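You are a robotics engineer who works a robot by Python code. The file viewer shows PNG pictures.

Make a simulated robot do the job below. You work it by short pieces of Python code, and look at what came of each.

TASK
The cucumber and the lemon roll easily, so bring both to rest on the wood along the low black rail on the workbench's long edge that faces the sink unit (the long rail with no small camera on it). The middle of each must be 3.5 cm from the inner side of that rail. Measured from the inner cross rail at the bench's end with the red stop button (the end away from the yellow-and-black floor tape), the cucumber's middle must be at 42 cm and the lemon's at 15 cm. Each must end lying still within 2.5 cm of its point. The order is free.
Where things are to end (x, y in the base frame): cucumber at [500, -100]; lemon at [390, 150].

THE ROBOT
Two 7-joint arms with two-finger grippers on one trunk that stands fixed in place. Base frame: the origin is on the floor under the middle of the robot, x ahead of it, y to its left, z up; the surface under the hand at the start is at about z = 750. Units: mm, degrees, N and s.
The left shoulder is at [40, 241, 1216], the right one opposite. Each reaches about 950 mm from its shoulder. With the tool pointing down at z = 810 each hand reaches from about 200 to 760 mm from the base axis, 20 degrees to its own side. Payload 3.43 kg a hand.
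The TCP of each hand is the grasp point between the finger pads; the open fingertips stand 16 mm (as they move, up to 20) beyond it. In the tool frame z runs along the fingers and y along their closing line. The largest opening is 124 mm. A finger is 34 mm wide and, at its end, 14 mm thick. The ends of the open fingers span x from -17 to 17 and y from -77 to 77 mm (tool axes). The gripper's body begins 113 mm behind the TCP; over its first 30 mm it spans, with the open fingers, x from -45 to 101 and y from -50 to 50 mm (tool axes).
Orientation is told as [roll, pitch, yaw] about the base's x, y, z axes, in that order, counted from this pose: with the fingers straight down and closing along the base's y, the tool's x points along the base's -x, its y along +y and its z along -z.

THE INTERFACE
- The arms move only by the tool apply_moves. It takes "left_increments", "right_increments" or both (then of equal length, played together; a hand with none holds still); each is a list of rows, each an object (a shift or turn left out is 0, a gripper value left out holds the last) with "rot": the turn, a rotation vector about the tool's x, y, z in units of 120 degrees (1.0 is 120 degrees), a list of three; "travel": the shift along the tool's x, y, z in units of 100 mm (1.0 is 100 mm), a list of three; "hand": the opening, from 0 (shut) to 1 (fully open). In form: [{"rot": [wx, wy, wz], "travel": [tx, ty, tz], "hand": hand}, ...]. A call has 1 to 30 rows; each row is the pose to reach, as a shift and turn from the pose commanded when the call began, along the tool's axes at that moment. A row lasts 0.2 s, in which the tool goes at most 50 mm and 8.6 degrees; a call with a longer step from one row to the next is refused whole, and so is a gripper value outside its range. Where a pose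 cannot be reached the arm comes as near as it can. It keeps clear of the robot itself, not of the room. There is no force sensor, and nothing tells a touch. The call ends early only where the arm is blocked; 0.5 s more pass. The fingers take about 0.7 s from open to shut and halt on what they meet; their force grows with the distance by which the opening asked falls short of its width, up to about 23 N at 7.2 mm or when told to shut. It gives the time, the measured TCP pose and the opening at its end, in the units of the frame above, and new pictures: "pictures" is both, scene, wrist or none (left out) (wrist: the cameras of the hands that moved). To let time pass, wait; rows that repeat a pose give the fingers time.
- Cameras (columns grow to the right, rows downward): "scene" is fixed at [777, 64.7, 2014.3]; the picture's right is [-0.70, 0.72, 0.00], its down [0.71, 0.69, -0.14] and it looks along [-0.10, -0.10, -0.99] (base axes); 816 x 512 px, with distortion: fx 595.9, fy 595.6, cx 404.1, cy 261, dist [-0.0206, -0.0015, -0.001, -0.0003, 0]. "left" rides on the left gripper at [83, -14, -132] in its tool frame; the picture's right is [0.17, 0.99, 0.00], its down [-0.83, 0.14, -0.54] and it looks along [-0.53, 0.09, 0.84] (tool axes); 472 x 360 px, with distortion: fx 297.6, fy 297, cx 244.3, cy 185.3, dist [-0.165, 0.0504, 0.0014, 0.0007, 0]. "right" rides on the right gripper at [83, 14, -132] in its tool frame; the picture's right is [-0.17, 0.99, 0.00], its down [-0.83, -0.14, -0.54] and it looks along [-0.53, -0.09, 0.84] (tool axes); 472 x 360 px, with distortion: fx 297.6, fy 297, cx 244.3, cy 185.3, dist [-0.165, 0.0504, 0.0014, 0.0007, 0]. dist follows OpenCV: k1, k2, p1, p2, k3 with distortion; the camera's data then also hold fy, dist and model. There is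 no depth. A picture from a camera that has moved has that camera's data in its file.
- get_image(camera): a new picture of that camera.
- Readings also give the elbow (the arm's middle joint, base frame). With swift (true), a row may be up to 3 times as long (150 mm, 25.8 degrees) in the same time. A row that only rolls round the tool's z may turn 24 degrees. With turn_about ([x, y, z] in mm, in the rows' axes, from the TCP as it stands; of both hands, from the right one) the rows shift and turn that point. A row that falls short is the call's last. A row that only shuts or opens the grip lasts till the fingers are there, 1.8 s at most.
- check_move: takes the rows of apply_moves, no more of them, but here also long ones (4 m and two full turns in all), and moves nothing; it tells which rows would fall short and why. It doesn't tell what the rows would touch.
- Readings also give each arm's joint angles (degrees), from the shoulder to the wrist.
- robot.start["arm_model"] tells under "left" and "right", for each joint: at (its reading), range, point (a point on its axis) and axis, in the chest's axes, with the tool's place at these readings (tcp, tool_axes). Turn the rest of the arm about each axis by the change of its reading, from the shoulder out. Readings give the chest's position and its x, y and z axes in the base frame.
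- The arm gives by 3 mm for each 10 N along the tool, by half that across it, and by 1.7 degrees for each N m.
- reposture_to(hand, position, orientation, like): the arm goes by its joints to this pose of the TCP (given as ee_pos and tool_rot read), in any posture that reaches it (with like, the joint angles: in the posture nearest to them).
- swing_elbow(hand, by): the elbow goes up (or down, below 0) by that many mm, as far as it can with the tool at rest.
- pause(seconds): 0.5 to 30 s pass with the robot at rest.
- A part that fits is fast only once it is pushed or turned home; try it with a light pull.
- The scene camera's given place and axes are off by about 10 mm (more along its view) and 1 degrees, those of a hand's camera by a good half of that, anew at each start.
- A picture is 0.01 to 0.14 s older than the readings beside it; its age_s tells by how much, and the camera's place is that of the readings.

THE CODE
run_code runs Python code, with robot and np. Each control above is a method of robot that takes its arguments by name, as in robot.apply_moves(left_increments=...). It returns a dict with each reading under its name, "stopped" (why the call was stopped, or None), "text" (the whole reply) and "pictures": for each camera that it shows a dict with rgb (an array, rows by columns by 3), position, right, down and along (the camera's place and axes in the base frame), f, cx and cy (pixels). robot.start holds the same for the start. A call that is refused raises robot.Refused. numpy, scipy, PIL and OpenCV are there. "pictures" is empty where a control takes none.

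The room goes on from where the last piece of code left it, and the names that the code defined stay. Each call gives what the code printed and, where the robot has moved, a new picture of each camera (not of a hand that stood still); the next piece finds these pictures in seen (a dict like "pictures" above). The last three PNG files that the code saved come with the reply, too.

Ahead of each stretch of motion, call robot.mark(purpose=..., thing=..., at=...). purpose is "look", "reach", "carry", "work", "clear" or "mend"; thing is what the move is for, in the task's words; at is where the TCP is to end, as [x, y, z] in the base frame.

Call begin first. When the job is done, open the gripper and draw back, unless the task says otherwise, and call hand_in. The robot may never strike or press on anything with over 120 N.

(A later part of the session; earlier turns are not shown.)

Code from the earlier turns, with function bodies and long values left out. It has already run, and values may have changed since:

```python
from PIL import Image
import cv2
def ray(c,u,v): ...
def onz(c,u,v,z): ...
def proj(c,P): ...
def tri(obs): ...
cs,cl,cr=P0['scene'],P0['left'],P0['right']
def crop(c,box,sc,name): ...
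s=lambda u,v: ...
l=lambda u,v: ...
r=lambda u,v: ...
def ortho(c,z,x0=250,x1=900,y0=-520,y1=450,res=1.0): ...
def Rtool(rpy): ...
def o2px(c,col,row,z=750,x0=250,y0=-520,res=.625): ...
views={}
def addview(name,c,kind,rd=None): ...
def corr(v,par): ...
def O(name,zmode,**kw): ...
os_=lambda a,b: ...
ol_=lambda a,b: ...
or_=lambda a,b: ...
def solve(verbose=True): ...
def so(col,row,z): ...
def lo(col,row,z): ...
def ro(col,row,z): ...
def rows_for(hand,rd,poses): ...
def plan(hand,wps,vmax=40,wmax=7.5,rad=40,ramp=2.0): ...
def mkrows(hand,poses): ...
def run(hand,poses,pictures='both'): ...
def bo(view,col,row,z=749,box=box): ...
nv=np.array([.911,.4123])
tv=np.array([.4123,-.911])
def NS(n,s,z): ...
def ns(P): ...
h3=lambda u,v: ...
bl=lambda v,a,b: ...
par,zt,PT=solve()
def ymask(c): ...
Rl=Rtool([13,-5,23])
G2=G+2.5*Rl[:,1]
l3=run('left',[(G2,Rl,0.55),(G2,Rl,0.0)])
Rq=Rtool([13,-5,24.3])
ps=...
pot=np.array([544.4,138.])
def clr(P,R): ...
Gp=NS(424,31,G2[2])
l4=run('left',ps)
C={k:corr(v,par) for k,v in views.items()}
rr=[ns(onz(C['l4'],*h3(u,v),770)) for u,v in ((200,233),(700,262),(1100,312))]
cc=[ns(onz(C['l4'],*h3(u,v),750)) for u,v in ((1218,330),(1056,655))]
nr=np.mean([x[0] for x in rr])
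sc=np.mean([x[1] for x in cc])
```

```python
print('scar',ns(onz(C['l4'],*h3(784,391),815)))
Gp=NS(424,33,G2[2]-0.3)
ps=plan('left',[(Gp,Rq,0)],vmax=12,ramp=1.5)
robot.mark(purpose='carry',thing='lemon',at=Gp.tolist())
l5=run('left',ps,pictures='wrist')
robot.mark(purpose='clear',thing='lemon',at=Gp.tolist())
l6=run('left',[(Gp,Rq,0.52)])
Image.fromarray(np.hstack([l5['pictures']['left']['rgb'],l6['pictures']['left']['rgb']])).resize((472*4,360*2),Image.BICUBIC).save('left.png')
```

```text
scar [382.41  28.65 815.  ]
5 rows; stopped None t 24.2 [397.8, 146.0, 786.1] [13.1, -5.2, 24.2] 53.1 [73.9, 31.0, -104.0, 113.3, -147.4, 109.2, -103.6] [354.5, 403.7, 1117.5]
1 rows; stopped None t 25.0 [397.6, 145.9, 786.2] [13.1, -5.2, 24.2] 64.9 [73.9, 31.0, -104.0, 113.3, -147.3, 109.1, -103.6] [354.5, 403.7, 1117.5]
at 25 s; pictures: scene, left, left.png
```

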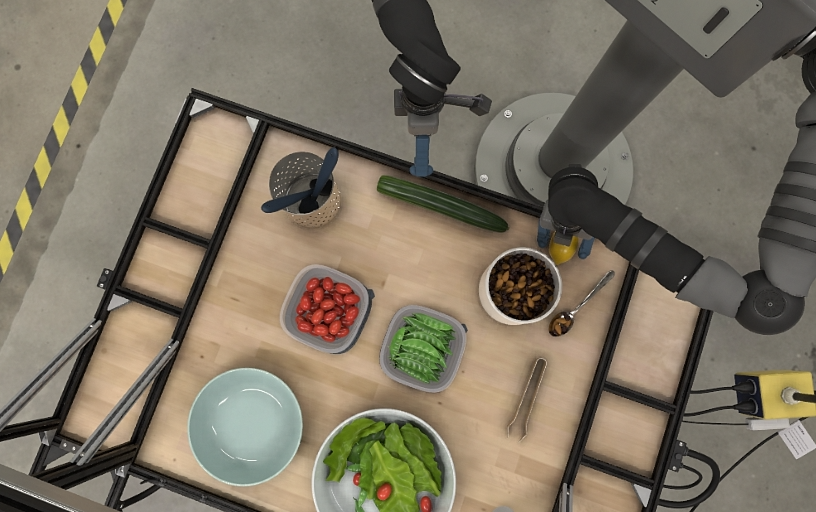

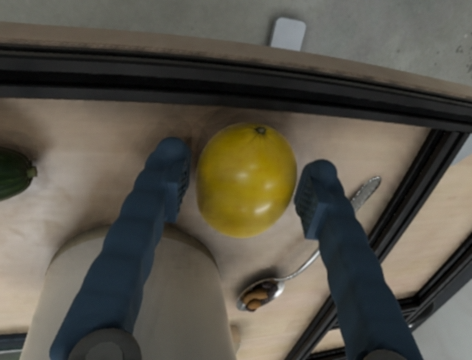

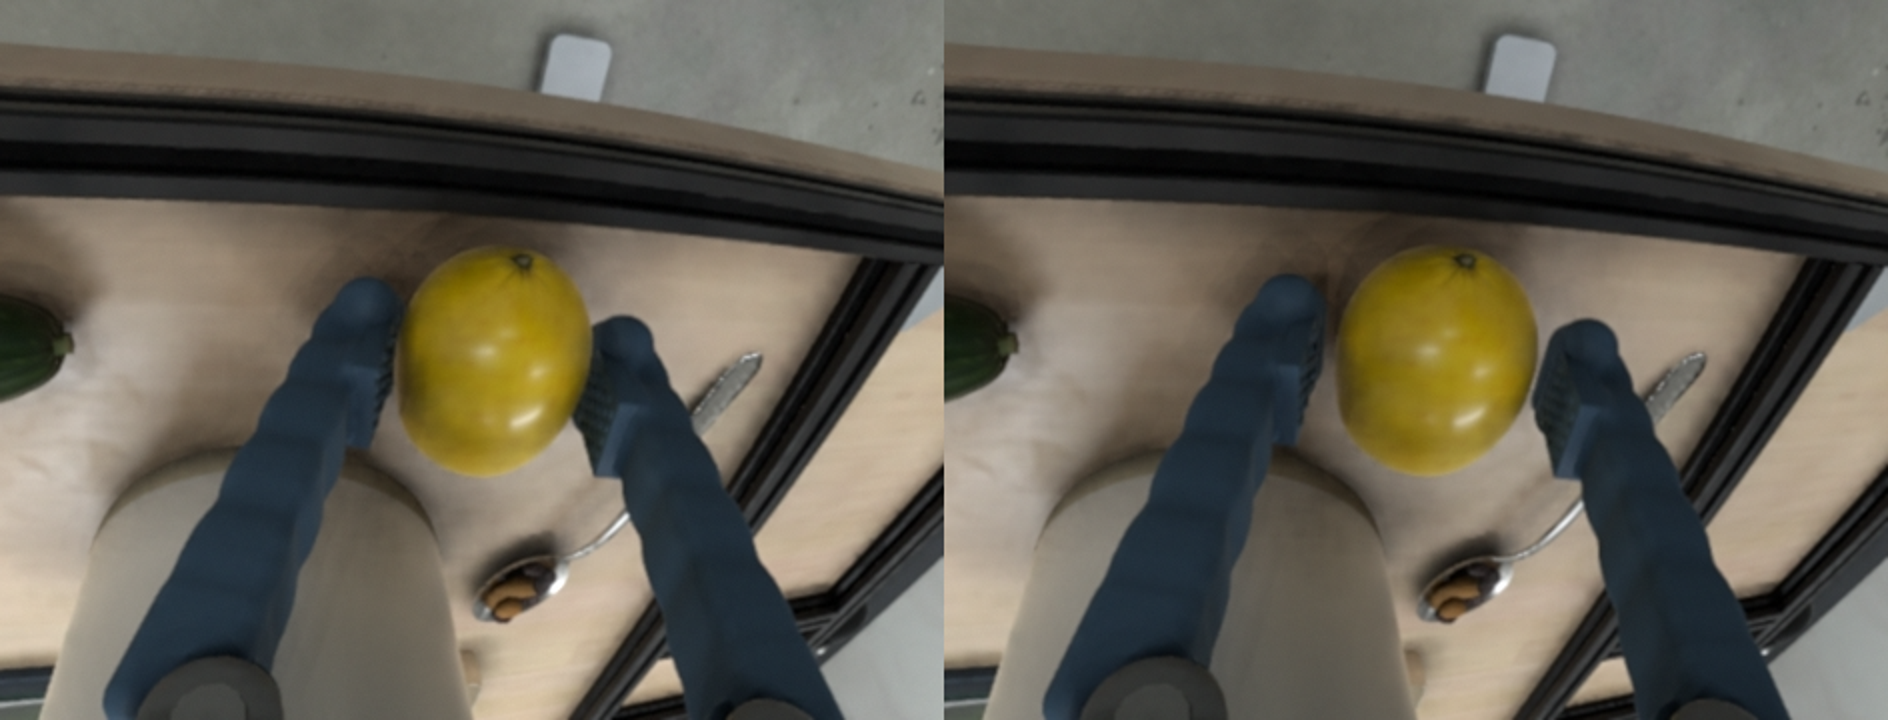

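```python
End=[350,215,985]
ps=plan('left',[(Gp-30*Rq[:,2],Rq,0.60),(Gp-75*Rq[:,2],Rq,0.8),(End,Rtool([0,0,20]),1.0)],vmax=36,ramp=2.0)
print([clr(p[0],p[1]) for p in ps])
t=robot.check_move(left_increments=mkrows('left',ps))['text'];print(t);assert 'every row' in t
robot.mark(purpose='clear',thing='lemon',at=End)
l7=run('left',ps)
```

```text
[25, 30, 31, 38, 53, 75, 102, 122, 129]
every row is in reach
9 rows; stopped None t 27.3 [348.4, 214.7, 985.9] [0.1, -0.4, 20.1] 122.3 [90.4, 58.5, -87.3, 138.5, -124.6, 112.2, -116.7] [259.4, 534.2, 1219.5]
at 27 s; pictures: scene, left
```

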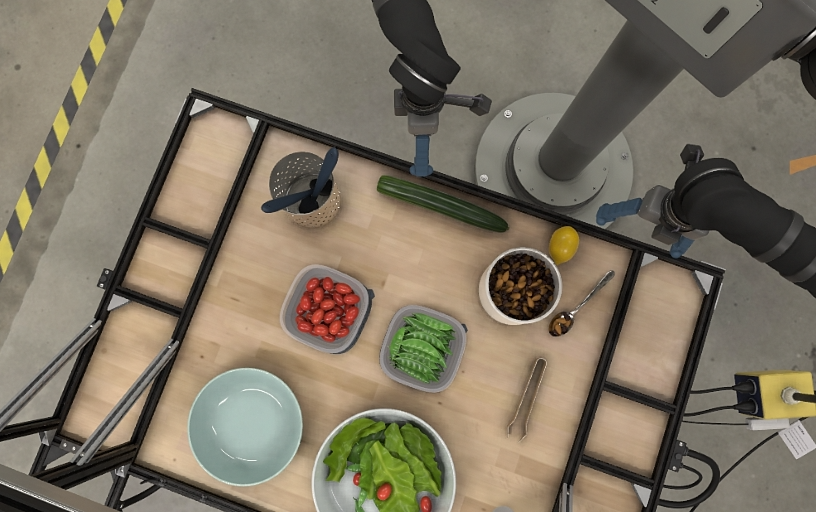

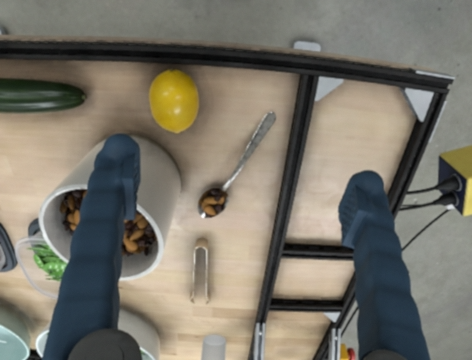

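```python
import time
def meas():
    c=robot.get_image(camera='scene')['pictures']['scene'];cc=corr(dict(c=c,kind='scene'),par)
    oi=ortho(cc,771,400,620,-280,80,1.0).astype(int)
    m=((oi[...,1]>=oi[...,0]+3)&(oi[...,1]>oi[...,2]+6)&(oi.sum(2)<330)).astype('u1')
    m=cv2.morphologyEx(m,cv2.MORPH_CLOSE,np.ones((11,11)));m=cv2.morphologyEx(m,cv2.MORPH_OPEN,np.ones((5,5)))
    n_,lab,st,_=cv2.connectedComponentsWithStats(m);pts=np.argwhere(lab==1+np.argmax(st[1:,4]))+[400,-280]
    N=pts@nv;T=pts@tv;cu=np.array([N.mean(),(T.min()+T.max())/2])
    oi=ortho(cc,778,330,470,80,220,1.0).astype(int)
    pl=np.argwhere((oi[...,0]>110)&(oi[...,2]<0.4*oi[...,0])).mean(0)+[330,80]
    print('cucumber xy',cu[0]*nv+cu[1]*tv,'from rail/cross',cu-[384,-118],'len',T.max()-T.min(),'| lemon xy',pl,'from rail/cross',pl@nv-384,pl@tv+118)
    return c
a=meas();time.sleep(3);b=meas()
d=np.abs(cv2.GaussianBlur(b['rgb'],(3,3),0).astype(int)-cv2.GaussianBlur(cs['rgb'],(3,3),0).astype(int)).max(2)
Image.fromarray(np.clip(d*3,0,255).astype('u1')).resize((1632,1024)).save('a.png')
crop(b,(350,150,660,350),5,'b.png')
```

```text
cucumber xy [513.22 -96.  ] from rail/cross [ 44.   417.09] len 289.56770000000006 | lemon xy [400.36 147.18] from rail/cross 41.412499435825055 148.98786691114242
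cucumber xy [513.06 -95.58] from rail/cross [ 44.02 416.63] len 290.4787 | lemon xy [400.45 147.21] from rail/cross 41.505416441821296 148.9926992973581
at 27 s; pictures: a.png, b.png
```

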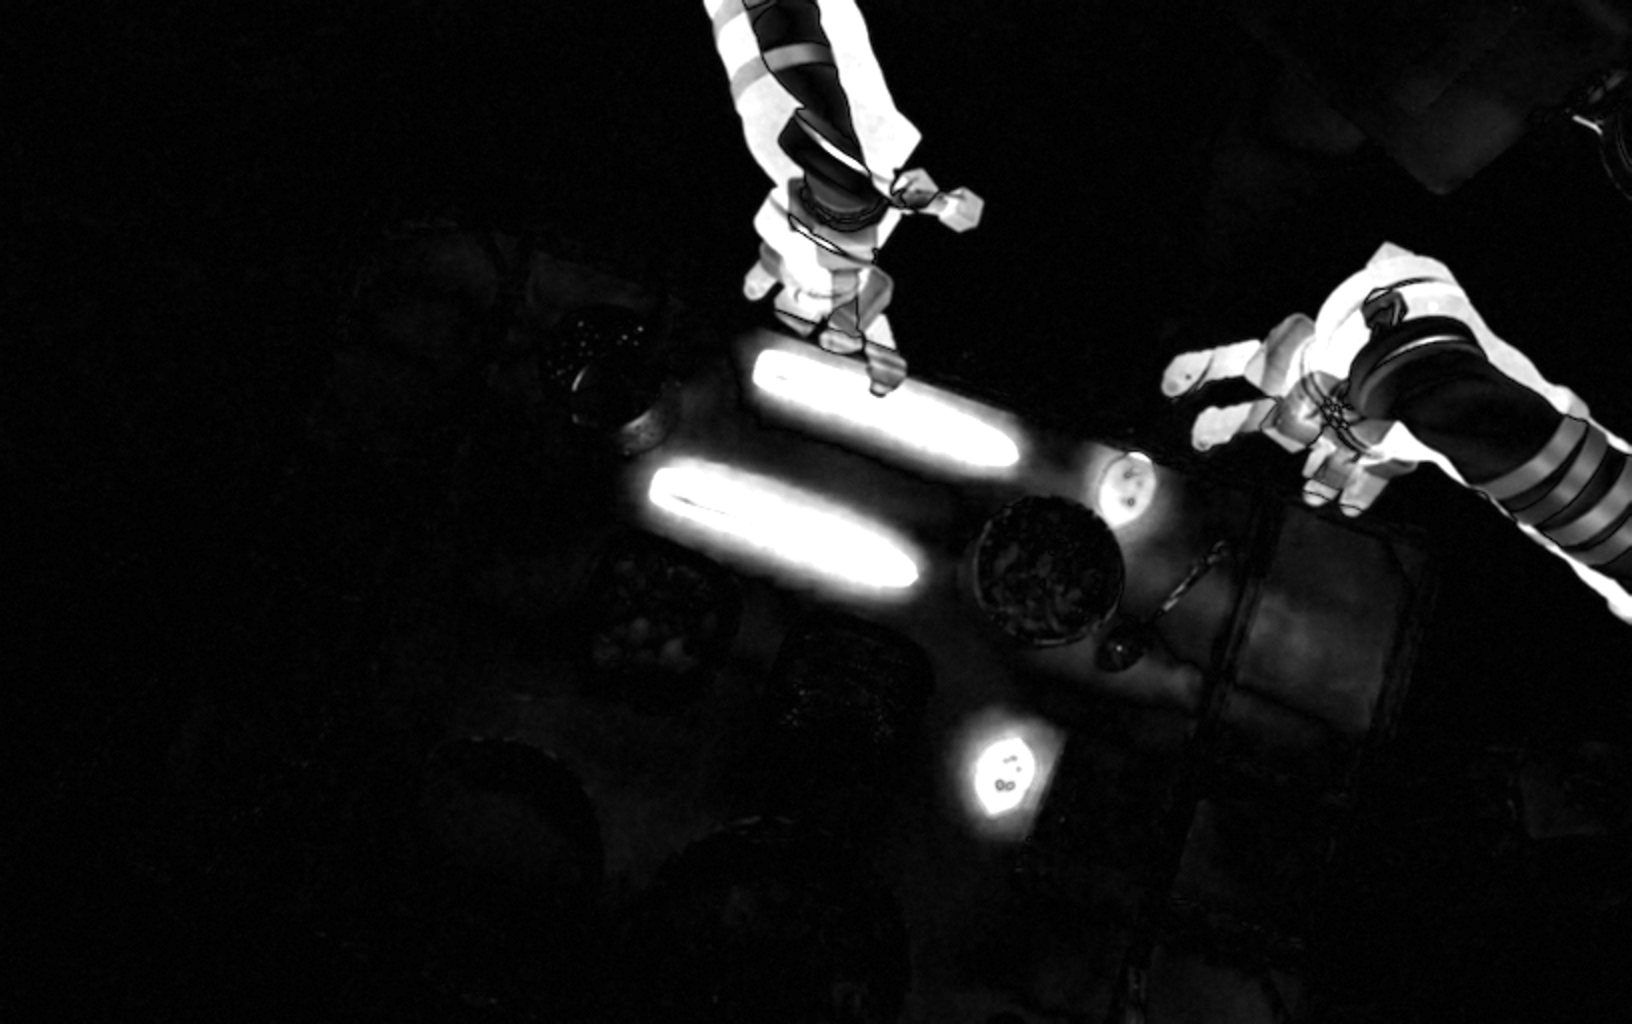

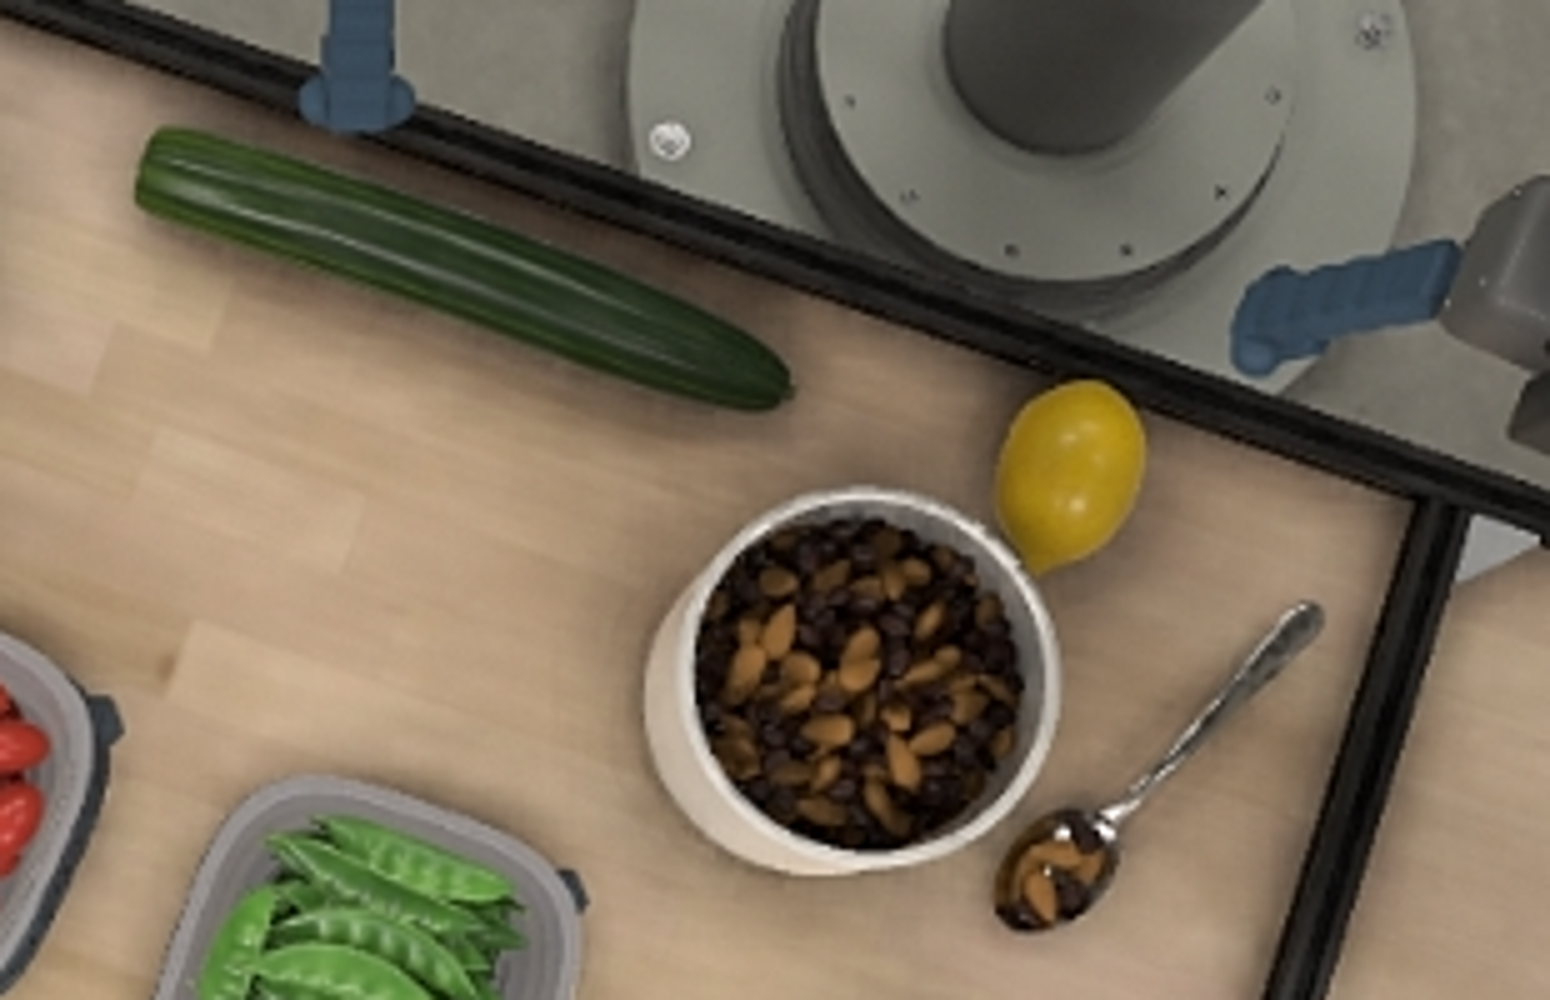

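Request:
hand_in()

```text
Handed in.
```

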